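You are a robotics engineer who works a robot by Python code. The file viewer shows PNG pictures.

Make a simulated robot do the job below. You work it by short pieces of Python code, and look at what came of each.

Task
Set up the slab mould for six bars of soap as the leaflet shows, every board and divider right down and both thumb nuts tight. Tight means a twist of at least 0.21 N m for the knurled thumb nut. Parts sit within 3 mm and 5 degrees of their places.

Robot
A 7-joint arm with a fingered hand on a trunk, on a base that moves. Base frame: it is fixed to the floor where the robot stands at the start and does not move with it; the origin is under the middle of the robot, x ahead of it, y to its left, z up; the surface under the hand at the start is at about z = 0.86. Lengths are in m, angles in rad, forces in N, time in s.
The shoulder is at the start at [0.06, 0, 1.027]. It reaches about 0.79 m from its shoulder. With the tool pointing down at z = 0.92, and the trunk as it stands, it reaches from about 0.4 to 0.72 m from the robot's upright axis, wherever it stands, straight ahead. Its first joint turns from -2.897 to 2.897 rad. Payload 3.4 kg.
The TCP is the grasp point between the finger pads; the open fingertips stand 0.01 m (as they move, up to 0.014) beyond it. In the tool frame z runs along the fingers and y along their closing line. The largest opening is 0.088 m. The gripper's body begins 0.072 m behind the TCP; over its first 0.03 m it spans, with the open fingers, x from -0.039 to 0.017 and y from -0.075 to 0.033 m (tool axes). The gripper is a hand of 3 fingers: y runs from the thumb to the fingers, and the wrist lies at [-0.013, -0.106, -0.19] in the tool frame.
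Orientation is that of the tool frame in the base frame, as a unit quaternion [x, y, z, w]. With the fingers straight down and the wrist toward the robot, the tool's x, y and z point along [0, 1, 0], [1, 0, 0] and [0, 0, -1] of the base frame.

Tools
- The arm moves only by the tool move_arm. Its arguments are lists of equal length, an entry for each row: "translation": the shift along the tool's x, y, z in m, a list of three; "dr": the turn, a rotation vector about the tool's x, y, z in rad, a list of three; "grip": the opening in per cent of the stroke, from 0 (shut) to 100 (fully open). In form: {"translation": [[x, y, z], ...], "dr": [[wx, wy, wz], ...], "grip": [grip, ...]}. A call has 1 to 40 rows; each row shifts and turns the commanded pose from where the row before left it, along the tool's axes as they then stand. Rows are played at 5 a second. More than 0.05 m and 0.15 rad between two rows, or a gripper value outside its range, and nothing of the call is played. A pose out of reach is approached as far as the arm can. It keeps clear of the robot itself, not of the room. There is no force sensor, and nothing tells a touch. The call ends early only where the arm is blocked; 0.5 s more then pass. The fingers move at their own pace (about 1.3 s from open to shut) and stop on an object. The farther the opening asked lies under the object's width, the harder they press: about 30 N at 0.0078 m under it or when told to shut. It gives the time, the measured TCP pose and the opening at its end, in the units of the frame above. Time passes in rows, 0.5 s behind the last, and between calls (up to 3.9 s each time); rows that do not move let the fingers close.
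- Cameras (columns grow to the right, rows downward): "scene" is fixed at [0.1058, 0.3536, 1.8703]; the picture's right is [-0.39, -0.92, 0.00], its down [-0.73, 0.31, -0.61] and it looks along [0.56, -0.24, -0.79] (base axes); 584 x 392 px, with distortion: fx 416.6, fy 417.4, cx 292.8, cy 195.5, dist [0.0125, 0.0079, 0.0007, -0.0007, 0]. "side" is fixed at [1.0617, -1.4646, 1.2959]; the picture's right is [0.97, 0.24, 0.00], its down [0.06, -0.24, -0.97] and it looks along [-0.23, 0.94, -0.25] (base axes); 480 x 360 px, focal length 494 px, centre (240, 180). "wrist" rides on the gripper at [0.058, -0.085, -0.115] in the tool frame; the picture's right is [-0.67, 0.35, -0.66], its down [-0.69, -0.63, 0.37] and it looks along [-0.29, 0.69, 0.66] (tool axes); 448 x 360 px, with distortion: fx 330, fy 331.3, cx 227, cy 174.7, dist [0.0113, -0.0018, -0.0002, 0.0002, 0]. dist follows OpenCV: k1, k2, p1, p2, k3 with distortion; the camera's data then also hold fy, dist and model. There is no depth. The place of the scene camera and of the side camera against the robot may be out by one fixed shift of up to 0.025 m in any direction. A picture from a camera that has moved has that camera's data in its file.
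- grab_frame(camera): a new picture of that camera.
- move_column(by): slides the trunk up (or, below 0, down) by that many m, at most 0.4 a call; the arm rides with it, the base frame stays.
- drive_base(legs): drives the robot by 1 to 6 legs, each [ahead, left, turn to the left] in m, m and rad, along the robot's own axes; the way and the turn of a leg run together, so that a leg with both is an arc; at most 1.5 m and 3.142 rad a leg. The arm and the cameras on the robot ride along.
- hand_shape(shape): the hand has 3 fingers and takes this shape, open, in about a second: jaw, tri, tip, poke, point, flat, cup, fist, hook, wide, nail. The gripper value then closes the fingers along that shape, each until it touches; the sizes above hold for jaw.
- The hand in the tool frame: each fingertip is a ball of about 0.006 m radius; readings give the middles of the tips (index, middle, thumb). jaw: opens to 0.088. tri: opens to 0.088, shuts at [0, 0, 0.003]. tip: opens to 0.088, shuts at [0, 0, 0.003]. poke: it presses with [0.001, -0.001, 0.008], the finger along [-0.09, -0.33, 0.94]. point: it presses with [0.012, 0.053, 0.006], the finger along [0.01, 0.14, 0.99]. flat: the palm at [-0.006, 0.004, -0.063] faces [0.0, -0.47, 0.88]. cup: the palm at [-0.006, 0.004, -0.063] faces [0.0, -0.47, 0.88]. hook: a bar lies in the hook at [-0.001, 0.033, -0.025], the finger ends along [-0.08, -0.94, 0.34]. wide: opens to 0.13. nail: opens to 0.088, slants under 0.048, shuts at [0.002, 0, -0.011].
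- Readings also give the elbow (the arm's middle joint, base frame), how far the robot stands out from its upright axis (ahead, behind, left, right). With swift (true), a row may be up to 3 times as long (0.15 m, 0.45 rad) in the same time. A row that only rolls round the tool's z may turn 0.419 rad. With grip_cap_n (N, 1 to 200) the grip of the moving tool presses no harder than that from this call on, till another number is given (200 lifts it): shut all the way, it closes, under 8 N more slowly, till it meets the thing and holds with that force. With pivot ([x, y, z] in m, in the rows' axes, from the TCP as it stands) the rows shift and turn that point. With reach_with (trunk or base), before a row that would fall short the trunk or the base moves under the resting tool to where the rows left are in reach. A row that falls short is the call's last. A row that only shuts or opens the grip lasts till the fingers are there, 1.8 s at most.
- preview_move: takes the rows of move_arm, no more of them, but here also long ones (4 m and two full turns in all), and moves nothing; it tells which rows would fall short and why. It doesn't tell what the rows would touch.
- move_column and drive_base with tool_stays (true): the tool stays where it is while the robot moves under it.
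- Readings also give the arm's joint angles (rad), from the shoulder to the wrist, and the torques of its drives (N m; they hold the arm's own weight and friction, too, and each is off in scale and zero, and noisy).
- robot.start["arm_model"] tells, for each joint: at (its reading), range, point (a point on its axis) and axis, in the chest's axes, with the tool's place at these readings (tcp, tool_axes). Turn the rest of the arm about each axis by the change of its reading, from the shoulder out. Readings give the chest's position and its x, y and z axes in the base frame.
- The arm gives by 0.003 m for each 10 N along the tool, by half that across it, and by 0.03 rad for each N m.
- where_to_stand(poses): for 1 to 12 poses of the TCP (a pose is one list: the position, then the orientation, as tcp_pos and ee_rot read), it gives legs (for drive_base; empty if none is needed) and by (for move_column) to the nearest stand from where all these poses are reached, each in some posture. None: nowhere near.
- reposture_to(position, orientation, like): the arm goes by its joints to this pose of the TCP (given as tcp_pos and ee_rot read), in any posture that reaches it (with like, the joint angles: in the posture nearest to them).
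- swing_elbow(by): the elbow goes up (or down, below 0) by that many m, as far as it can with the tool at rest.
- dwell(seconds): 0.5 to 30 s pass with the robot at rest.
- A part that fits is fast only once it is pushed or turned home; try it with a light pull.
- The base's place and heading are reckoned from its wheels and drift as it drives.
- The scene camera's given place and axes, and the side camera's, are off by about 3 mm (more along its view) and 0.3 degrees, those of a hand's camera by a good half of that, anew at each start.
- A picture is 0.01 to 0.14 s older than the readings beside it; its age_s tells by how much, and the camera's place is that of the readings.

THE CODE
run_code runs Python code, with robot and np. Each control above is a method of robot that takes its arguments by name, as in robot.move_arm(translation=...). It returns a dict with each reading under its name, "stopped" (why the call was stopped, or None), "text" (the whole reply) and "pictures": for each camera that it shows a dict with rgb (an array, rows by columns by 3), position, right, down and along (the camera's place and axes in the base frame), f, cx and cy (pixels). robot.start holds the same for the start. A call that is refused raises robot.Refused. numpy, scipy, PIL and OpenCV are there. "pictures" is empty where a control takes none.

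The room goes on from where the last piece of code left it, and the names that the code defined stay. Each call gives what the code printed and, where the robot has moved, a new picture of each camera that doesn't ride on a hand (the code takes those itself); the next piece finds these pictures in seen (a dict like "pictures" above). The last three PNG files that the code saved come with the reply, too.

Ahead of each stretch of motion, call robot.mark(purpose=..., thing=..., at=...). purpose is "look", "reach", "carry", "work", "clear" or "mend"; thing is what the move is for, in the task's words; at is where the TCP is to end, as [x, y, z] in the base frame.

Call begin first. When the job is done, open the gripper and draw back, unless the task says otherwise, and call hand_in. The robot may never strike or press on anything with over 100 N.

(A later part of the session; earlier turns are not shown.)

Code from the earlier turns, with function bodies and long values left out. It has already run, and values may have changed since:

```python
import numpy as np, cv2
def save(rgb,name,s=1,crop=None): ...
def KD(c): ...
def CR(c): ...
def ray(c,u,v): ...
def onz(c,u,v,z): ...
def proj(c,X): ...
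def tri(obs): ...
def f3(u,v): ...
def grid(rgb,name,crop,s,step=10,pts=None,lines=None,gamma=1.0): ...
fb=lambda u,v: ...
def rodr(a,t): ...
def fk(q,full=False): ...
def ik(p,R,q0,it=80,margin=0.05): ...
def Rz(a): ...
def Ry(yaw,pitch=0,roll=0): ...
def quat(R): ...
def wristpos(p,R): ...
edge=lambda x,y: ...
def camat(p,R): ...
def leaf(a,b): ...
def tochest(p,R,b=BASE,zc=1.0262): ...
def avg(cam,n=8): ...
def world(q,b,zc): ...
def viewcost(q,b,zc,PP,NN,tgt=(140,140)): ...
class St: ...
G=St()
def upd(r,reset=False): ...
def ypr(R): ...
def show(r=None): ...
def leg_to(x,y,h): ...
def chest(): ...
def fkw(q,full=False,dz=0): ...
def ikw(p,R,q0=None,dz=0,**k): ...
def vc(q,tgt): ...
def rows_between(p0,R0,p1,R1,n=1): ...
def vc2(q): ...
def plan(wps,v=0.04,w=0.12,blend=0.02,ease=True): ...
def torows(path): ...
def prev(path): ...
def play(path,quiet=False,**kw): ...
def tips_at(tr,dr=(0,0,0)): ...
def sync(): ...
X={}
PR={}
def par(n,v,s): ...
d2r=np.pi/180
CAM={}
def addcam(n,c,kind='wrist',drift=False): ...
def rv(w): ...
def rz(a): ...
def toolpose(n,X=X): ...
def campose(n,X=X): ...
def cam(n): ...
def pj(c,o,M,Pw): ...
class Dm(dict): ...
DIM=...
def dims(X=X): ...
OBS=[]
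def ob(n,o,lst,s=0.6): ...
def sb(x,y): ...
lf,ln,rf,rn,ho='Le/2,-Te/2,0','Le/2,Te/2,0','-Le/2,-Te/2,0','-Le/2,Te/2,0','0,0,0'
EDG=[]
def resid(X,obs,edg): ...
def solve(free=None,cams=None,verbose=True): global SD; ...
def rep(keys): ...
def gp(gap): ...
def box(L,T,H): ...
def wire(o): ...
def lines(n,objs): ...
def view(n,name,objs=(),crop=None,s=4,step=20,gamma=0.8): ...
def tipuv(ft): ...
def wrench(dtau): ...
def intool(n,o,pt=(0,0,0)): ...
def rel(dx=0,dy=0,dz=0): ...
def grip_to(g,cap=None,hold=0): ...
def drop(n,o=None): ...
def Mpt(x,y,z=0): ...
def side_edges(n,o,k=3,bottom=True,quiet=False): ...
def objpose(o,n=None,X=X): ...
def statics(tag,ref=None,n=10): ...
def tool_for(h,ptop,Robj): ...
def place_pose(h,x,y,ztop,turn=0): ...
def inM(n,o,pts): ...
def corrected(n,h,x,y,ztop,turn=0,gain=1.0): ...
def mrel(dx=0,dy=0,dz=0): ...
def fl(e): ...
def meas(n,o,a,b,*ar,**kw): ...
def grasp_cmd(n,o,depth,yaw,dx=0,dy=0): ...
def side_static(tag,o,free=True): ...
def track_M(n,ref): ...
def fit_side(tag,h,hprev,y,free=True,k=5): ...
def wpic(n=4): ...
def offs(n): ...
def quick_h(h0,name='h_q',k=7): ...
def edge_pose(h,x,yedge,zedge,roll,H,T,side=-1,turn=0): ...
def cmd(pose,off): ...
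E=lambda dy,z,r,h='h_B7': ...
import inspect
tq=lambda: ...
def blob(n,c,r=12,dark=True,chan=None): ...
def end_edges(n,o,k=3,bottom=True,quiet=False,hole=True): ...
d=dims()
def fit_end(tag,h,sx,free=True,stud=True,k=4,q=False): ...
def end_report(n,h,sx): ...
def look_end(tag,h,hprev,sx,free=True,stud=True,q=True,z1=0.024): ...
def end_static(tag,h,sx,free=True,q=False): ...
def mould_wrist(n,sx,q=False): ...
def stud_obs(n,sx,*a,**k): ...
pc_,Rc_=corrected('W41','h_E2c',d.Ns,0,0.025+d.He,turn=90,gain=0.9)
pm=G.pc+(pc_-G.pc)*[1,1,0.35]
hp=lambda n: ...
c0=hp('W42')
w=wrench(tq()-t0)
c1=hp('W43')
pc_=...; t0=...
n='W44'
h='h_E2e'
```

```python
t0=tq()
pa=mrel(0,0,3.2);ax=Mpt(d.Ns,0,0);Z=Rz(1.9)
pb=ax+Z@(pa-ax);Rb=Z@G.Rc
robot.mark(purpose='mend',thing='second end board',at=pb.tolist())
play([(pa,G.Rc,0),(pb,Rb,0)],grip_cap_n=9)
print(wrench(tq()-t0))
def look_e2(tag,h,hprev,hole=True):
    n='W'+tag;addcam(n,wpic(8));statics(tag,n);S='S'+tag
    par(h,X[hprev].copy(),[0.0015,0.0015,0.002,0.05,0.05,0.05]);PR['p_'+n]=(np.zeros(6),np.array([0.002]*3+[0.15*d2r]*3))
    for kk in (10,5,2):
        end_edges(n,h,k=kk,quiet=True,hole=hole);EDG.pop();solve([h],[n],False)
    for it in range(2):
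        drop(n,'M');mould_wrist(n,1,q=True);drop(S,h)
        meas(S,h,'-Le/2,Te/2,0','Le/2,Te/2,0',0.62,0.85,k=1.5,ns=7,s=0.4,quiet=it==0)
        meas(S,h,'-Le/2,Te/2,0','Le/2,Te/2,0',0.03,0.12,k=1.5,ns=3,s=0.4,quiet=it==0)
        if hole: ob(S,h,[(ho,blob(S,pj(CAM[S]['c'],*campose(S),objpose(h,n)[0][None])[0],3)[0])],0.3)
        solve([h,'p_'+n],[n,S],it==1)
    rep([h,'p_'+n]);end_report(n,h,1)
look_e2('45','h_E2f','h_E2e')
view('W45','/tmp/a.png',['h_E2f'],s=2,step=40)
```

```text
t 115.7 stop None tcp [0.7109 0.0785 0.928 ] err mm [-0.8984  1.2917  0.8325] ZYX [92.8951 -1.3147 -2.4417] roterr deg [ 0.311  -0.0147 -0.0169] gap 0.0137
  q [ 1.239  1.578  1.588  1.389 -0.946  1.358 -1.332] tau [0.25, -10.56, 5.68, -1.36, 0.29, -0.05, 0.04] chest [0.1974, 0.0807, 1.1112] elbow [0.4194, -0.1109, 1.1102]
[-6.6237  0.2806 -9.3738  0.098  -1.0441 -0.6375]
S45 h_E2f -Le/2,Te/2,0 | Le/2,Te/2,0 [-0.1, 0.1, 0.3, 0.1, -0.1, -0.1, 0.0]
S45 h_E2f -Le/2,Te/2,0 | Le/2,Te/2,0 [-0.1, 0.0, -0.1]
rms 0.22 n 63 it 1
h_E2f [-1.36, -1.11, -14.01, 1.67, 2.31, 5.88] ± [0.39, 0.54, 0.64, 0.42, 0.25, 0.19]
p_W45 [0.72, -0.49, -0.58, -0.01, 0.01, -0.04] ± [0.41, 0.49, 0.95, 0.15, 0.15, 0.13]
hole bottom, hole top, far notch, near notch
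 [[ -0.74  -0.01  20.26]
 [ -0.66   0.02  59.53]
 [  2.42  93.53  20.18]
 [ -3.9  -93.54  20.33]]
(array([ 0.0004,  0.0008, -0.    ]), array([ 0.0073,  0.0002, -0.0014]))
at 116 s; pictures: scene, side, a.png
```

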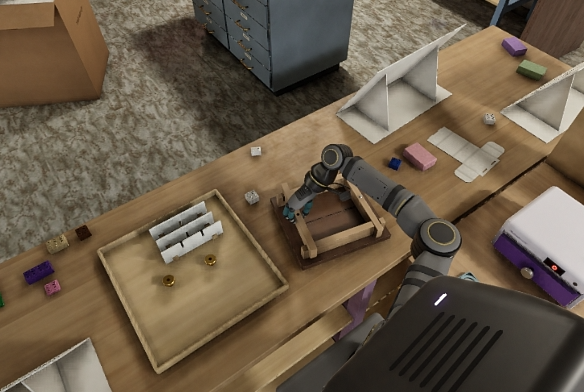

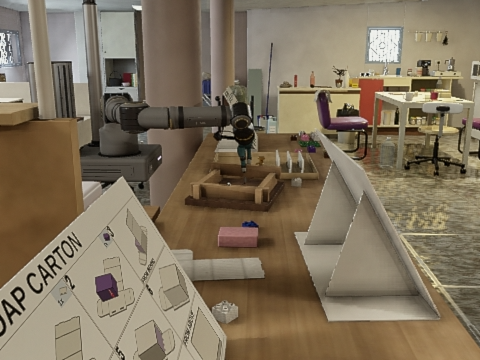

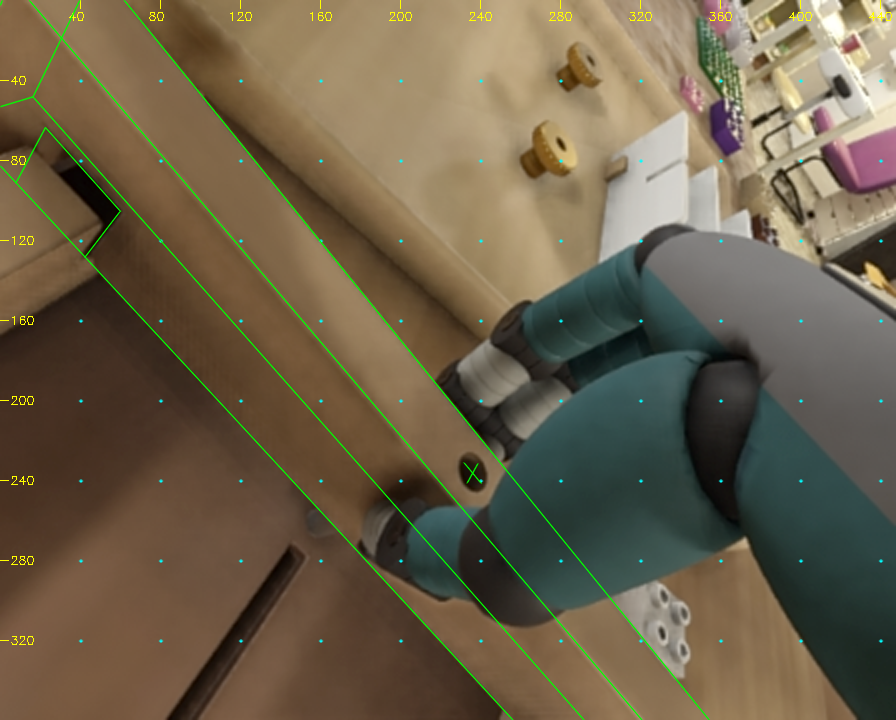

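```python
t0=tq();pa=mrel(0.3,0,2.5)
robot.mark(purpose='mend',thing='second end board',at=pa.tolist())
play([(pa,G.Rc,0)],grip_cap_n=9);print(wrench(tq()-t0),G.r['fingertips'])
look_e2('46','h_E2g','h_E2f')
view('W46','/tmp/a.png',['h_E2g'],s=2,step=40)
```

```text
t 116.4 stop None tcp [0.7116 0.0785 0.9305] err mm [-0.2044  0.9917  0.8325] ZYX [92.8976 -1.4293 -2.4446] roterr deg [ 0.4255 -0.0118 -0.0145] gap 0.0132
  q [ 1.239  1.574  1.592  1.389 -0.942  1.36  -1.332] tau [0.19, -11.13, 6.24, -0.88, 0.62, -0.02, 0.14] chest [0.1975, 0.0805, 1.1113] elbow [0.4224, -0.1105, 1.1109]
[ 2.7873 -0.9164 -2.1048  0.2269  0.3483  0.3184] [[0.0059, 0.012, 0.0026], [-0.0095, 0.0106, 0.0035], [0.0, -0.016, 0.0017]]
S46 h_E2g -Le/2,Te/2,0 | Le/2,Te/2,0 [0.1, -0.1, 0.2, 0.3, -0.2, -0.2, -0.2]
S46 h_E2g -Le/2,Te/2,0 | Le/2,Te/2,0 [-0.1, 0.0, 0.0]
rms 0.29 n 63 it 3
h_E2g [-2.08, -1.06, -13.58, 1.6, 2.95, 4.22] ± [0.39, 0.54, 0.64, 0.41, 0.24, 0.18]
p_W46 [0.78, -1.65, -0.79, -0.01, 0.01, -0.01] ± [0.41, 0.48, 0.95, 0.15, 0.15, 0.14]
hole bottom, hole top, far notch, near notch
 [[ -0.65  -0.27  21.88]
 [ -0.53  -0.69  61.15]
 [ -0.38  93.31  22.88]
 [ -0.91 -93.86  20.88]]
(array([ 0.0004,  0.0005, -0.0005]), array([0.0061, 0.0008, 0.0004]))
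at 116 s; pictures: scene, side, a.png
```

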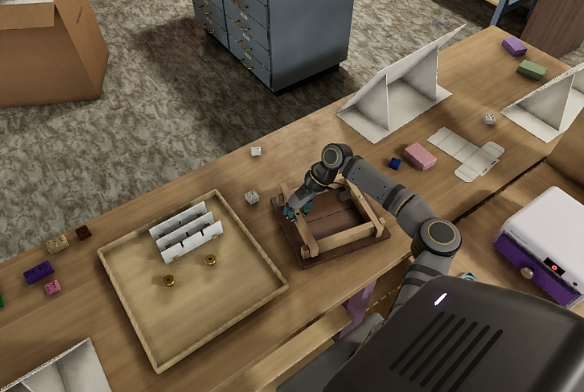

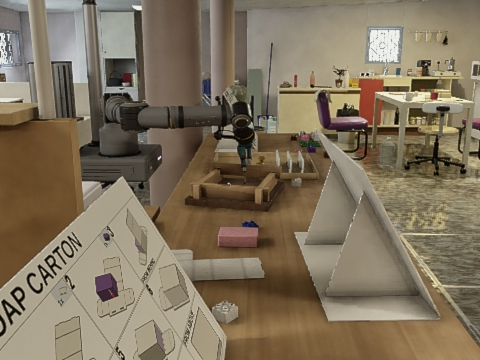

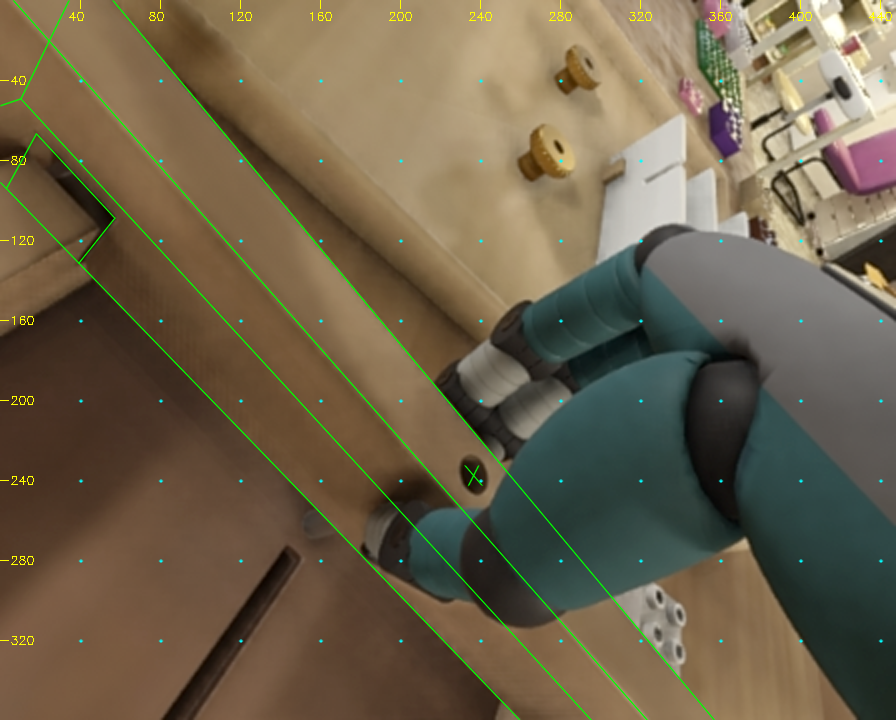

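```python
t0=tq();hp=lambda n:blob(n,(236.5,237),13)[0];c0=hp('W46')
pc_=mrel(0.3,0.2,-6)
robot.mark(purpose='carry',thing='second end board',at=mrel(0,0,-22).tolist())
play(plan([(pc_,G.Rc)],v=0.003),grip_cap_n=9)
w=wrench(tq()-t0);addcam('W47',wpic(3));c1=hp('W47');print(w,c0,c1)
if np.linalg.norm(c1-c0)<3 and w[2]<4:
    pc_=mrel(0,0,-19);t0=tq()
    robot.mark(purpose='work',thing='second end board',at=pc_.tolist())
    play(plan([(pc_,G.Rc)],v=0.005),grip_cap_n=9);print(wrench(tq()-t0))
    addcam('W48',wpic(8));statics('48','W48')
    view('W48','/tmp/a.png',['E2m'],s=2,step=40)
    view('D48','/tmp/b.png',['E2m'],crop=(180,140,300,215),s=8,step=10)
    view('S48','/tmp/c.png',['E2m'],crop=(260,160,400,280),s=7,step=10)
else:
    look_e2('48','h_E2h','h_E2g');view('W48','/tmp/a.png',['h_E2h'],s=2,step=40)
```

```text
t 117.5 stop None tcp [0.7112 0.0786 0.9229] err mm [-0.4105  0.7878 -0.7675] ZYX [92.8976 -1.4293 -2.4446] roterr deg [ 0.4255 -0.0118 -0.0145] gap 0.0132
  q [ 1.246  1.581  1.58   1.401 -0.948  1.346 -1.333] tau [0.4, -9.74, 5.23, -0.04, 0.69, 0.23, 0.18] chest [0.1977, 0.0804, 1.1113] elbow [0.4181, -0.1129, 1.1072]
[ 5.8008 -0.7676  3.0937 -0.34    0.8802  0.4771] [236.3003 237.2757] [236.7273 237.5884]
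t 118.9 stop None tcp [0.7109 0.0778 0.9068] err mm [-0.7105 -0.0122  2.1325] ZYX [92.7817 -1.3144 -2.555 ] roterr deg [ 0.3162 -0.1282 -0.1326] gap 0.0133
  q [ 1.246  1.62   1.567  1.4   -0.981  1.33  -1.346] tau [0.07, -8.63, 3.77, 0.23, 0.25, 0.46, 0.17] chest [0.1962, 0.079, 1.1133] elbow [0.4196, -0.1152, 1.101]
[ 0.5995 -0.7038  3.8588  0.092   0.0434 -0.0205]
at 119 s; pictures: scene, side, a.png, b.png, c.png
```

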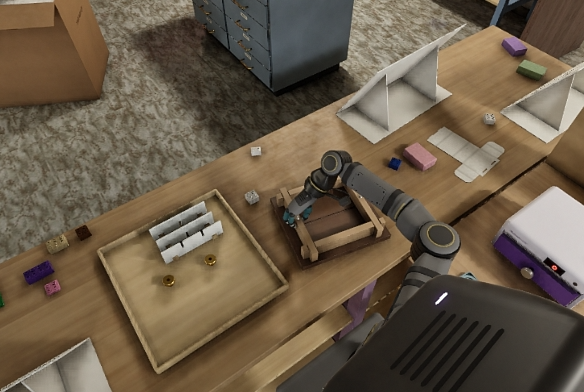

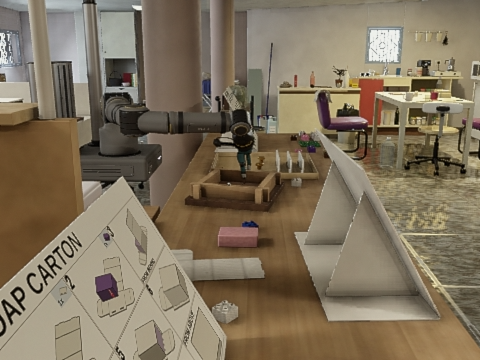

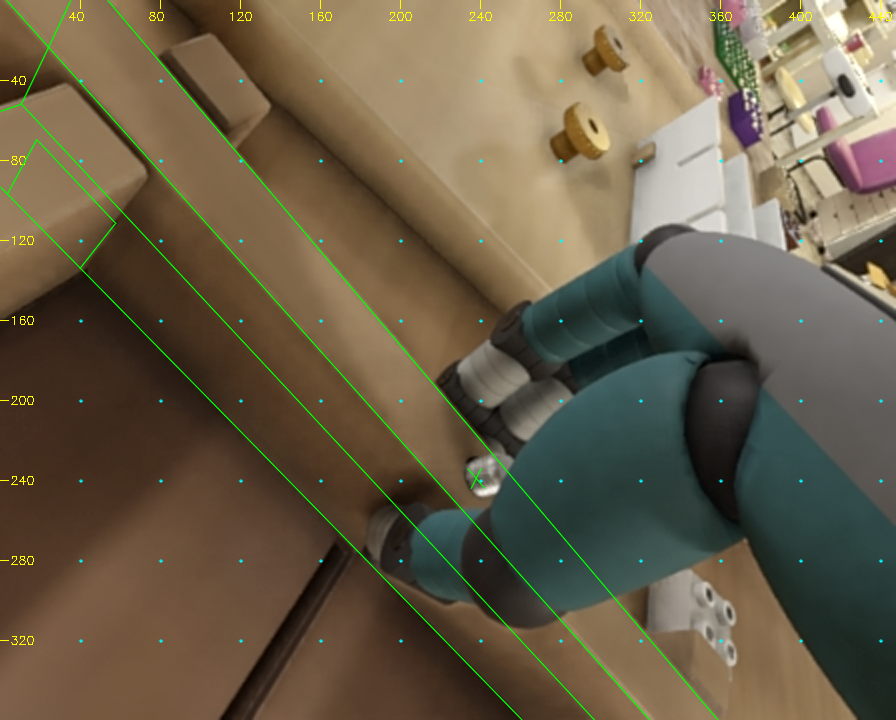

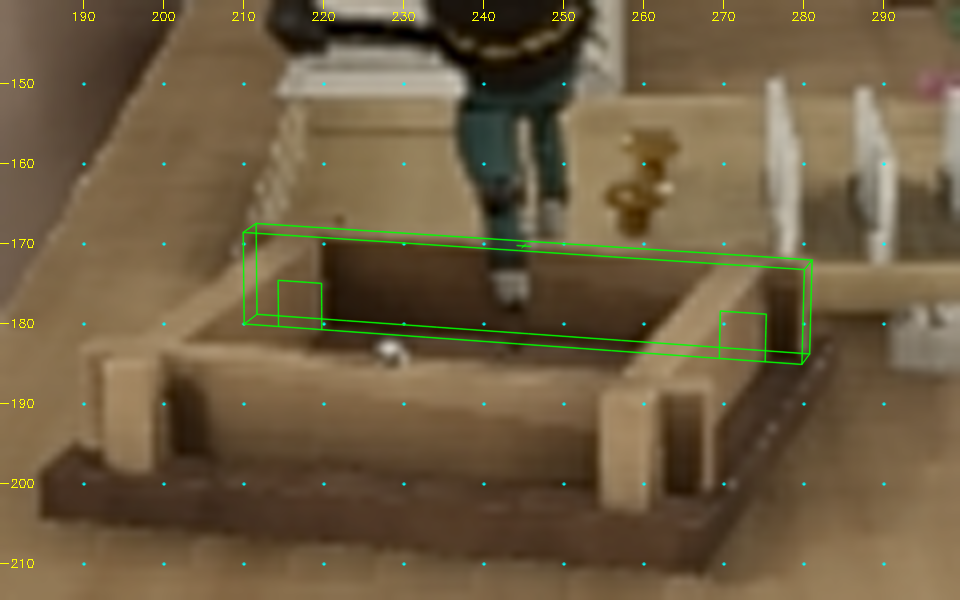

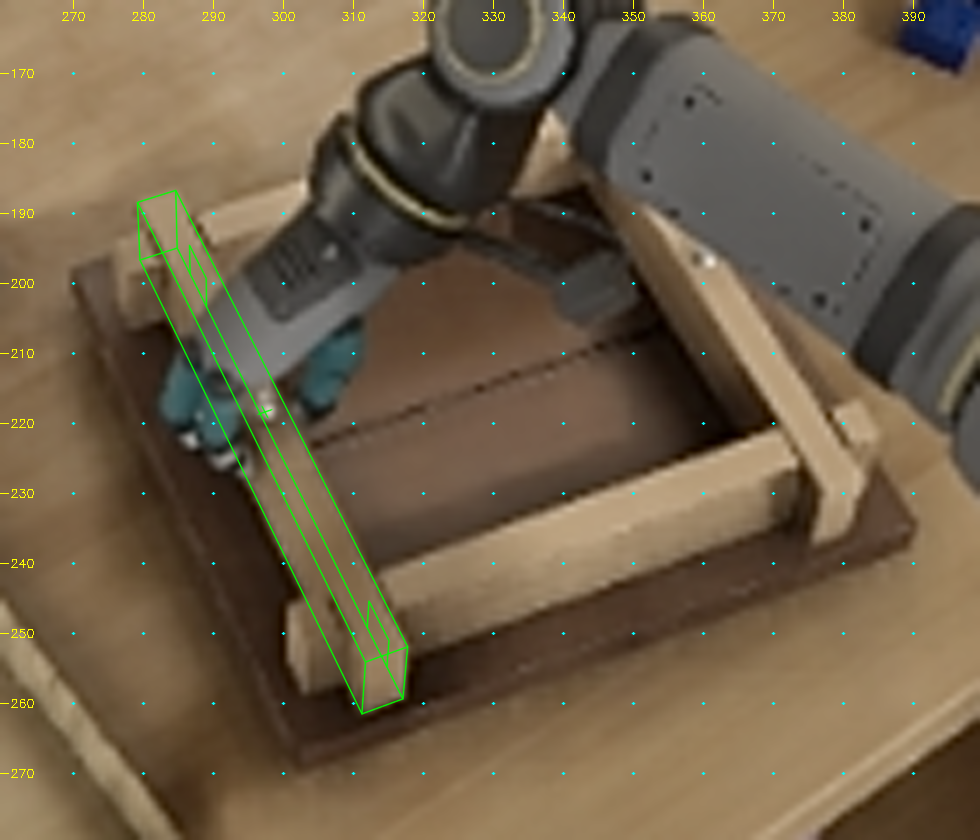

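```python
g=gp(0.030);g2=gp(0.018)
up=G.pc+[0,0,0.05]
robot.mark(purpose='clear',thing='second end board',at=up.tolist())
grip_to(g)
yD=np.degrees(X['D1'][3])-90
pD=X['D1'][:3]+[0,-0.0012,0.022];RD=Ry(yD)
path=plan([(up,G.Rc,g,0.025),(pD+[-0.005,-0.03,0.03],RD,g2),(pD,RD,g2,0.025)],v=0.045,w=0.14)
print(len(path));ok=prev(path)
if ok:
    robot.mark(purpose='reach',thing='long divider',at=pD.tolist())
    play(path)
    addcam('W49',wpic(6));statics('49','W49')
    view('W49','/tmp/a.png',['D1','D2','D3'],s=2,step=40)
    view('S49','/tmp/c.png',['E1m','E2m'],crop=(260,160,400,280),s=7,step=10)
```

```text
t 120.3 stop None tcp [0.7085 0.0785 0.9052] err mm [-3.1105  0.6878  0.5325] ZYX [92.783  -1.4318 -2.4433] roterr deg [ 0.4279 -0.0107 -0.1291] gap 0.0294
  q [ 1.246  1.623  1.564  1.401 -0.983  1.33  -1.347] tau [-0.05, -10.39, 5.46, -0.62, 0.58, -0.09, 0.09] chest [0.1962, 0.079, 1.1132] elbow [0.4186, -0.1155, 1.0977]
16
16 rows: every row is in reach
fingertips at the last pose, as now bent (base frame): [[0.791, 0.37, 0.94], [0.795, 0.356, 0.94], [0.751, 0.356, 0.941]]
t 124.1 stop None tcp [0.7714 0.3603 0.9431] err mm [-0.9408 -0.4997  0.0005] ZYX [-0.1822  0.0893  0.0718] roterr deg [ 0.072   0.0892 -0.1823] gap 0.0178
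  q [ 0.38   1.072  1.072  1.436 -1.593  0.843  1.157] tau [-0.5, -10.39, 3.89, -4.09, -0.27, -0.29, 0.13] chest [0.1956, 0.0811, 1.113] elbow [0.4924, 0.083, 1.2252]
at 124 s; pictures: scene, side, a.png, c.png
```

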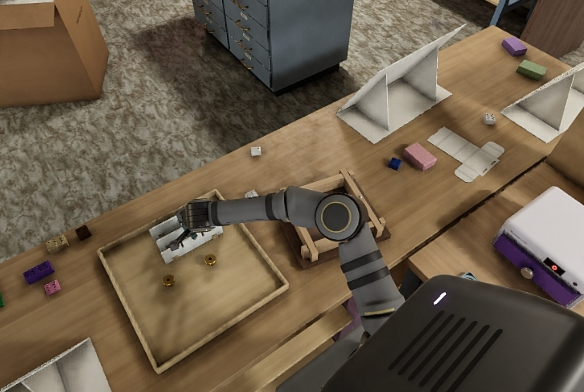

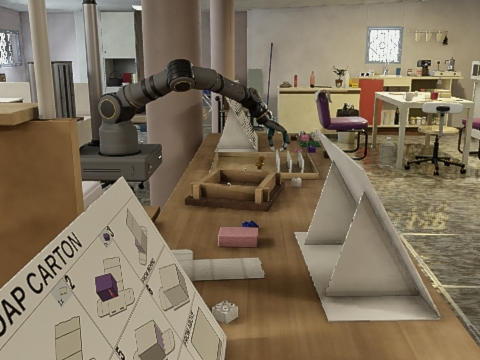

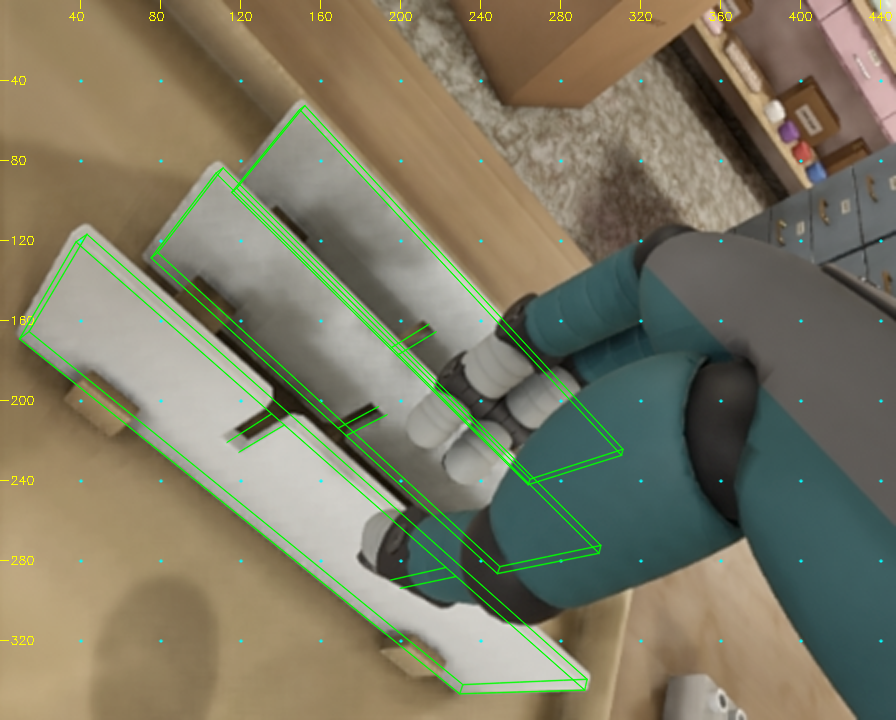

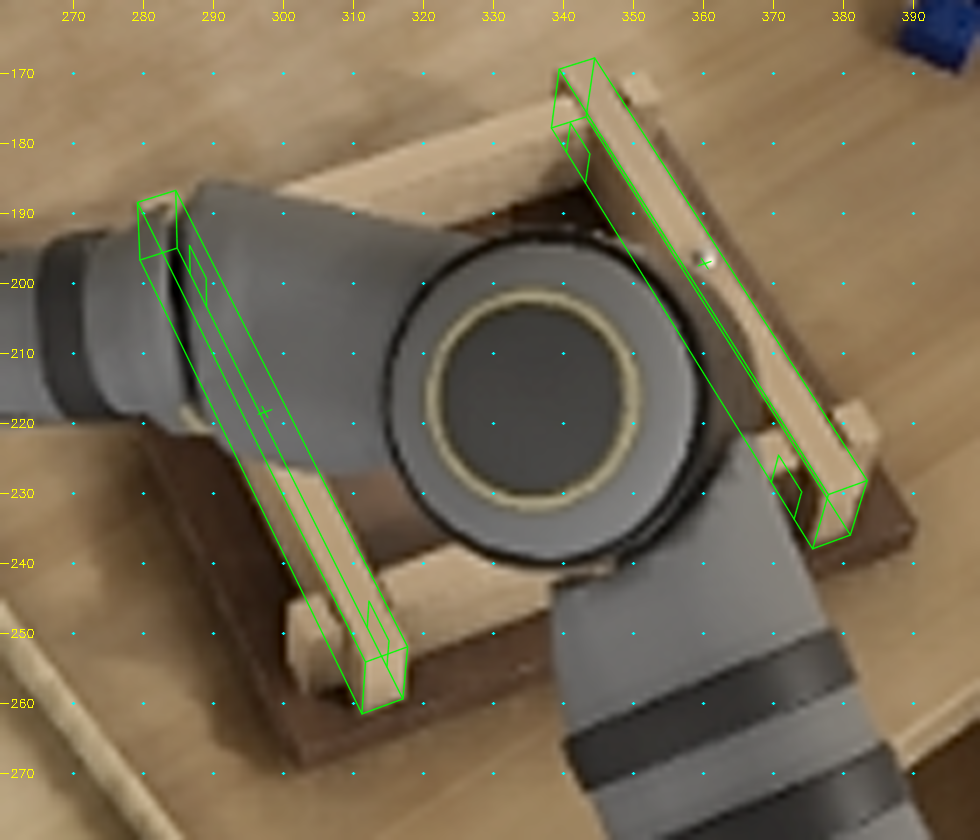

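```python
print(X['D1'],X['D2'],X['D3'],yD,ypr(G.Rc));print(intool('W49','D1'),intool('W49','D1',(0.08,0,0)))
print(G.r['ee_rot'],G.r['robot x, y, heading'])
view('S26','/tmp/b.png',['D1','D2','D3'],crop=(140,190,240,275),s=9,step=10)
view('W49','/tmp/a.png',[],crop=(0,40,260,260),s=4,step=20)
```

```text
[0.7723 0.362  0.9211 1.7837] [0.8176 0.3704 0.9163 1.7806] [0.8606 0.3799 0.9163 1.7835] 12.20028240048255 [-0.  0.  0.]
[ 1.0857  1.355  22.3516] [81.0856  1.2322 22.3554]
[0.629, 0.777, 0.0, -0.001] [0.1969, 0.0801, 0.218]
at 124 s; pictures: b.png, a.png
```

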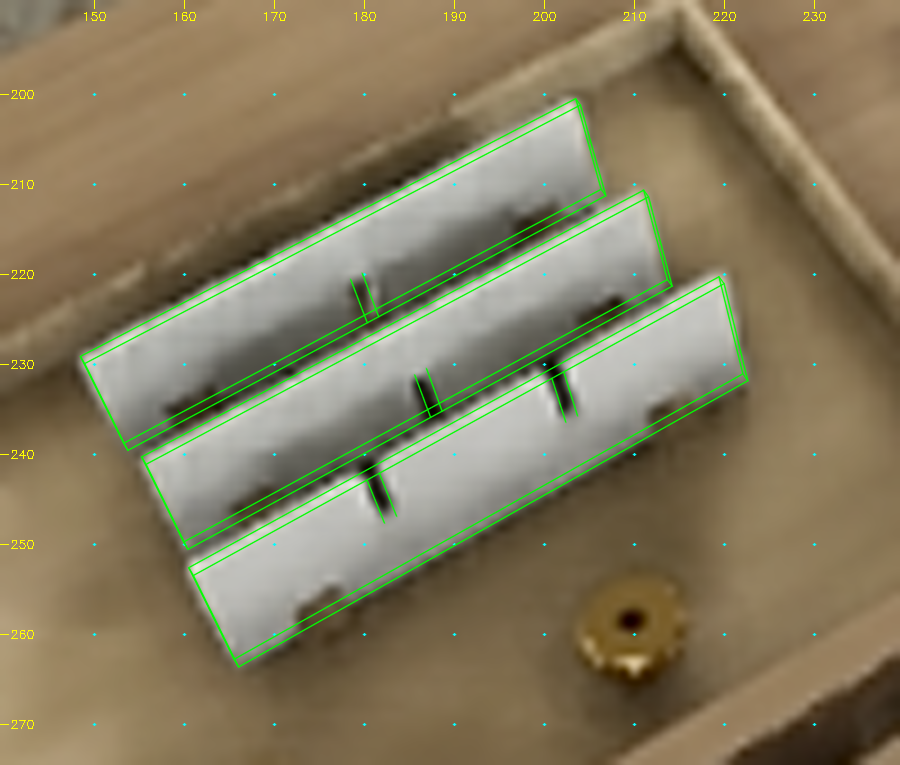

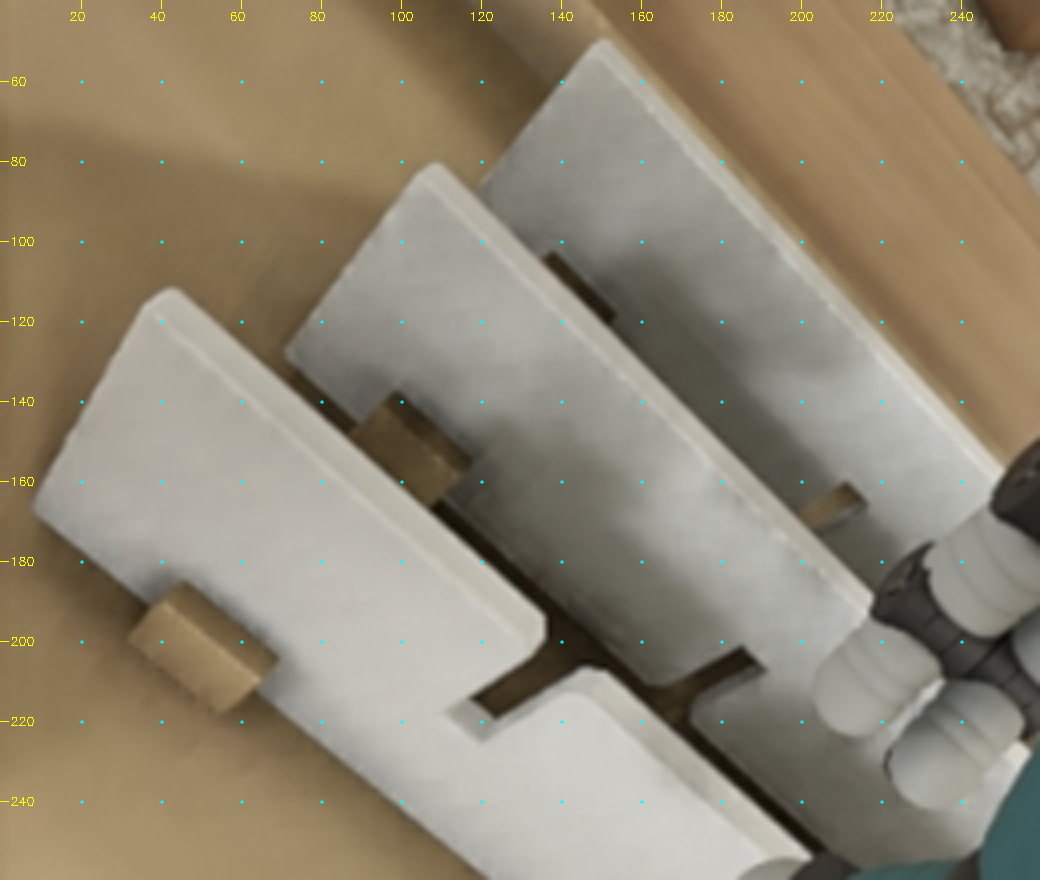

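```python
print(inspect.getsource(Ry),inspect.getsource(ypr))
RD=np.array([[0,1,0],[1,0,0],[0,0,-1.]]).T
print(ypr(G.Rc))
import types
used=set()
for k,f_ in list(globals().items()):
    if isinstance(f_,types.FunctionType):
        def names(co):
            s=set(co.co_names)
            for c_ in co.co_consts:
                if isinstance(c_,types.CodeType): s|=names(c_)
            return s
        used|={x for x in names(f_.__code__) if x in globals() and not callable(globals()[x]) and not isinstance(globals()[x],types.ModuleType)}
print(sorted(used))
print([(o[0],o[1],o[5]) for o in OBS if o[1][0]=='D']);print(sorted(set((o[0],o[1]) for o in EDG if o[1][0]=='D')))
view('W49','/tmp/a.png',[],crop=(0,100,160,240),s=7,step=10,gamma=1.6)
view('W49','/tmp/b.png',[],crop=(170,270,310,360),s=7,step=10,gamma=1.6)
```

```text
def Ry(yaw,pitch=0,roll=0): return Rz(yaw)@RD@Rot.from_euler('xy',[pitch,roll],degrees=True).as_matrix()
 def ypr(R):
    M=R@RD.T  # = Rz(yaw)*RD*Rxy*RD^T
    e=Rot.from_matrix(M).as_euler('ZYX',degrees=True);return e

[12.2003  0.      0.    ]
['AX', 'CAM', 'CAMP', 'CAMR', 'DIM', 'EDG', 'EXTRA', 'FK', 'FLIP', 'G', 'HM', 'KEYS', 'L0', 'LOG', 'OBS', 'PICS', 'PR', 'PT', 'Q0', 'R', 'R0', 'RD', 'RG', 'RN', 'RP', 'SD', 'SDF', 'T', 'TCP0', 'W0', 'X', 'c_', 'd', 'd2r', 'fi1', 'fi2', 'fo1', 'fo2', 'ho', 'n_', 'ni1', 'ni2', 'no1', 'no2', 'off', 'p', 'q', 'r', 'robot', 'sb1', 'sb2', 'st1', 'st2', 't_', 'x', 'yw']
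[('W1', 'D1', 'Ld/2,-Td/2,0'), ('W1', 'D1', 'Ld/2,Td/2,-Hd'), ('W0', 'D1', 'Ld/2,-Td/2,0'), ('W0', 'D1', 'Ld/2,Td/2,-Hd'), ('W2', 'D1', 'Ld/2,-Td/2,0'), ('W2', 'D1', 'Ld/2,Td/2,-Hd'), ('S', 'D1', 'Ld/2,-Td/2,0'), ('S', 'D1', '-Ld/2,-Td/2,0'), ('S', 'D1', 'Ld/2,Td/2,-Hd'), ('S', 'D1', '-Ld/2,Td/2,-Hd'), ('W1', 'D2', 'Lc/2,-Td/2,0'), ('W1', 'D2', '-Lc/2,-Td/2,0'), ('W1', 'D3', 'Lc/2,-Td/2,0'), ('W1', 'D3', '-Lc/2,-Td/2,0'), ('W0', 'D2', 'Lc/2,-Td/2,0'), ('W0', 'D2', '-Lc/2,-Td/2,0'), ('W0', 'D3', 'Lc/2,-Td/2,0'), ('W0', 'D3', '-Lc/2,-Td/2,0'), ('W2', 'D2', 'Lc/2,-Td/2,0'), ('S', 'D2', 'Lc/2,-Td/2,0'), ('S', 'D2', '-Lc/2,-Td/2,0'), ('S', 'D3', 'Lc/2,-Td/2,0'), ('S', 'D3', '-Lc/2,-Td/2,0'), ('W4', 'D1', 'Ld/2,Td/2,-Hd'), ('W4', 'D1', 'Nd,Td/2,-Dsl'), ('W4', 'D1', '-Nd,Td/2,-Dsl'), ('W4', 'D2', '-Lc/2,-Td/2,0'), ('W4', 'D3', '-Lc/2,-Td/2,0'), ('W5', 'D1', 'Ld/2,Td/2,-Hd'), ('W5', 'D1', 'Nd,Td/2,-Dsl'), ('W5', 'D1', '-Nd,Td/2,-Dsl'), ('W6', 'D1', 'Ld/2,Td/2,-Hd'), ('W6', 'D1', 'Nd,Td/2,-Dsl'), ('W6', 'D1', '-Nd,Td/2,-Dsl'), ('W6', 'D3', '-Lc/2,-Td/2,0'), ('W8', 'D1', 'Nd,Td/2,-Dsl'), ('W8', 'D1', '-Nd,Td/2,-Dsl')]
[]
at 124 s; pictures: a.png, b.png
```

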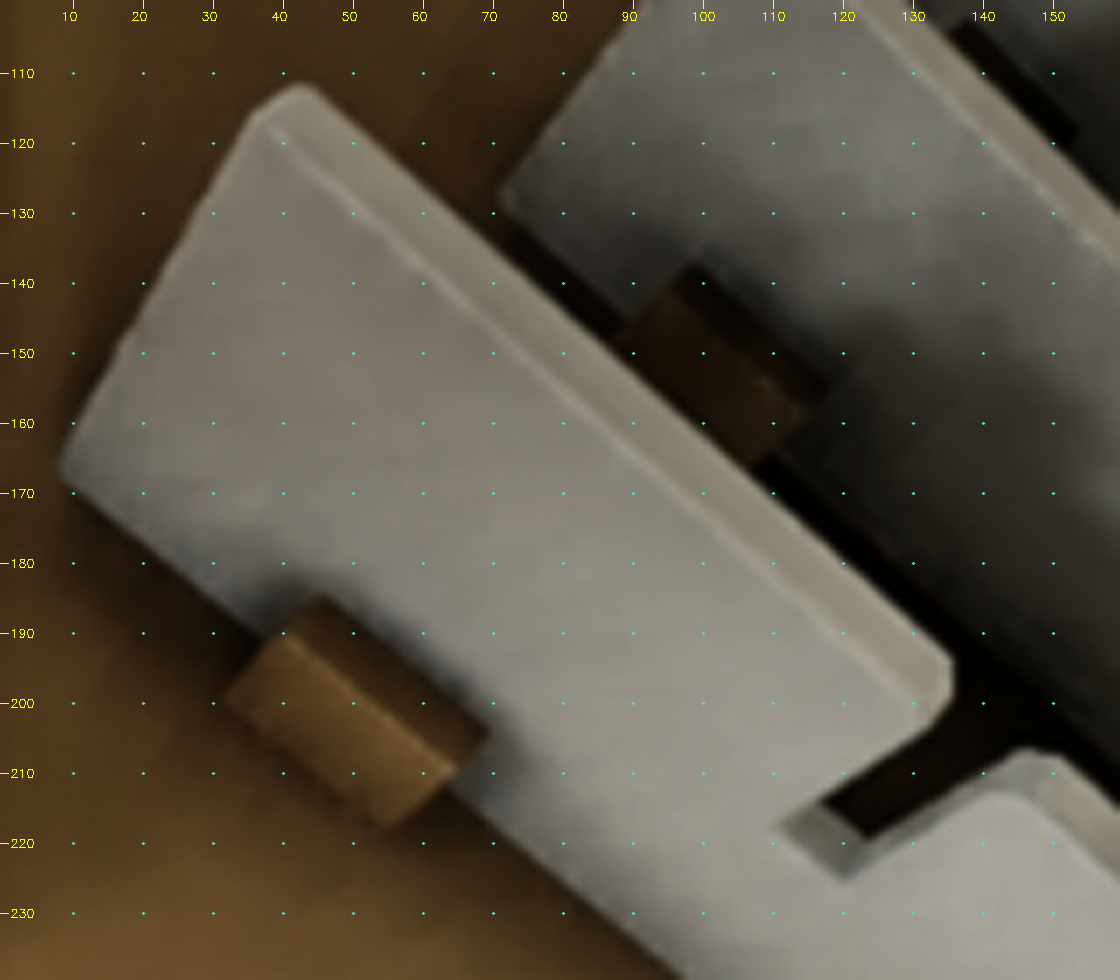

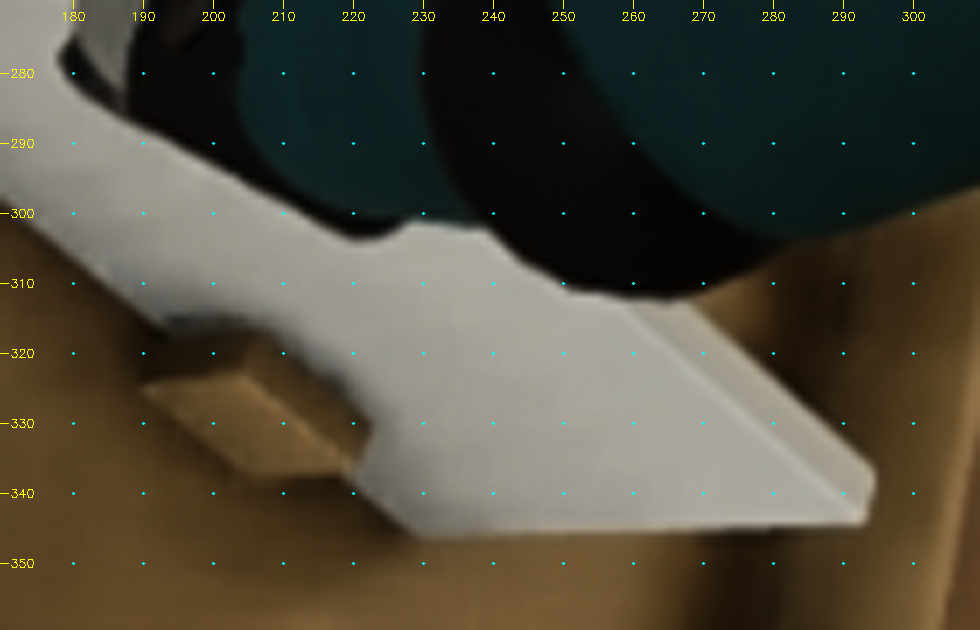

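```python
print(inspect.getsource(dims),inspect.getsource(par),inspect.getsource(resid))
for k_,v_ in dict(Wd=(0.0055,0.002),Wc=(0.0055,0.002),Dc=(0.025,0.004)).items():
    DIM[k_]=v_;par(k_,[v_[0]],[v_[1]])
PR['Td']=(np.array([0.004]),np.array([0.002]))
for o in('D1','D2','D3'):
    if len(X[o])==4: par(o,np.r_[X[o],0,0],[0.01,0.01,0.003,0.05,0.05,0.0005])
OBS[:]=[o for o in OBS if o[1][0]!='D']
def d1_edges(n,o,k=3,q=True,bottom=True,far=True):
    drop(n,o);kw=dict(k=k,quiet=q)
    meas(n,o,'-Ld/2,-Td/2,0','Ld/2,-Td/2,0',0.72,0.97,ns=10,s=0.35,**kw)
    meas(n,o,'-Ld/2,-Td/2,0','Ld/2,-Td/2,0',0.52,0.63,ns=4,s=0.35,**kw)
    meas(n,o,'Ld/2,Td/2,-Hd','Ld/2,Td/2,0',0.15,0.85,ns=8,s=0.35,**kw)
    meas(n,o,'Nd+Wd/2,Td/2,-Dsl','Nd+Wd/2,Td/2,0',0.3,0.7,ns=4,s=0.35,**kw)
    meas(n,o,'Nd-Wd/2,-Td/2,-Dsl','Nd-Wd/2,-Td/2,0',0.15,0.7,ns=4,s=0.35,**kw)
    meas(n,o,'Nd-Wd/2,Td/2,-Dsl','Nd+Wd/2,Td/2,-Dsl',0.3,0.7,ns=2,s=0.4,k=min(k,2.5),quiet=q)
    meas(n,o,'Nd-Wd/2,-Td/2,-Dsl','Nd+Wd/2,-Td/2,-Dsl',0.2,0.5,ns=2,s=0.4,k=min(k,2.5),quiet=q)
    if bottom:
        meas(n,o,'-Ld/2,Td/2,-Hd','Ld/2,Td/2,-Hd',0.3,0.7,ns=10,s=0.35,**kw)
        meas(n,o,'-Ld/2,Td/2,-Hd','Ld/2,Td/2,-Hd',0.89,0.97,ns=3,s=0.35,**kw)
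    if far:
        meas(n,o,'-Ld/2,-Td/2,0','Ld/2,-Td/2,0',0.03,0.12,ns=4,s=0.35,**kw)
        meas(n,o,'-Ld/2,Td/2,-Hd','-Ld/2,Td/2,0',0.15,0.85,ns=8,s=0.35,**kw)
PR['p_W49']=(np.zeros(6),np.array([0.0012]*3+[0.1*d2r]*3))
for kk in (6,3,2):
    d1_edges('W49','D1',k=kk,q=kk>2)
    solve(['D1','Td','Wd'],['W49'])
rep(['D1','Td','Wd'])
view('W49','/tmp/a.png',['D1'],crop=(0,100,160,240),s=7,step=10,gamma=1.6)
view('W49','/tmp/b.png',['D1'],crop=(170,270,310,360),s=7,step=10,gamma=1.6)
view('W45','/tmp/c.png',['D1','D2','D3'],crop=(280,40,400,140),s=8,step=10,gamma=1.2)
```

```text
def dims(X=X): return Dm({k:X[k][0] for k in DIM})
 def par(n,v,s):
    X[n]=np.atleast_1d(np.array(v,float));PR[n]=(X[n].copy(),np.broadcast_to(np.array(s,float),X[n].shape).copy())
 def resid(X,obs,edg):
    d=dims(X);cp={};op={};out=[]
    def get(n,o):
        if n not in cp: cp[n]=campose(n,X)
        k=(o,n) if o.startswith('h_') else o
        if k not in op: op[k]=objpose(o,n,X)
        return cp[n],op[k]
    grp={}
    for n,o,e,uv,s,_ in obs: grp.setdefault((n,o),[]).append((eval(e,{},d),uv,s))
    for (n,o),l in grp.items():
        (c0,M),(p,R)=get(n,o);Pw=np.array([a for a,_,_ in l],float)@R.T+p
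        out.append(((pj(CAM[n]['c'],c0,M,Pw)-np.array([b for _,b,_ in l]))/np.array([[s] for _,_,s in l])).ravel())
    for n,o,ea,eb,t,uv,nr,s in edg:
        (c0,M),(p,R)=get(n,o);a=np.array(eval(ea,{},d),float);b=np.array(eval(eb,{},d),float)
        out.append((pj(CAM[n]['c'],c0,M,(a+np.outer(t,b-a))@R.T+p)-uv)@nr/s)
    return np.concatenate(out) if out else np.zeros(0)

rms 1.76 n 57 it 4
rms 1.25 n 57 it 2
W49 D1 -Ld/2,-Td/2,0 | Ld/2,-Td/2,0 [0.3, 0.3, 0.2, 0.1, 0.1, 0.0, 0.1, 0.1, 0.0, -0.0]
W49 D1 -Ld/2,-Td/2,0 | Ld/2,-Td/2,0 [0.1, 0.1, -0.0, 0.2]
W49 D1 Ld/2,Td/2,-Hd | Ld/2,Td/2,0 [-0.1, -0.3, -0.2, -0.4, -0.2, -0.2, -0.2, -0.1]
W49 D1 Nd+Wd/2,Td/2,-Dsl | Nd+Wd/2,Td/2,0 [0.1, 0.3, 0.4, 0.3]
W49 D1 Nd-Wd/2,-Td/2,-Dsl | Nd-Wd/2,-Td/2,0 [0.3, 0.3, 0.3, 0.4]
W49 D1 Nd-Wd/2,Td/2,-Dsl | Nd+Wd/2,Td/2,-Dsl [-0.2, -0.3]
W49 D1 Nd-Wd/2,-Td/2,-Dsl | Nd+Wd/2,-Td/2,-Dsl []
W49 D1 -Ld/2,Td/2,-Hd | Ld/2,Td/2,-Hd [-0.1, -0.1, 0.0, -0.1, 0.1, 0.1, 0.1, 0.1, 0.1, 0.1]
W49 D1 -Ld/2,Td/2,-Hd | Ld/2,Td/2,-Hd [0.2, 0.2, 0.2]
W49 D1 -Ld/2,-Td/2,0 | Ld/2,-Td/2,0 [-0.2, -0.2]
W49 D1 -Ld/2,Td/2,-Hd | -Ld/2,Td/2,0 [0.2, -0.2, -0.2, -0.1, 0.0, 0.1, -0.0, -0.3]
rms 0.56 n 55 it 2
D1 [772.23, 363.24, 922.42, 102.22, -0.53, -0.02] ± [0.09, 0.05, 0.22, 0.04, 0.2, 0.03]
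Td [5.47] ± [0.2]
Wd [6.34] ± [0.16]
at 124 s; pictures: a.png, b.png, c.png
```

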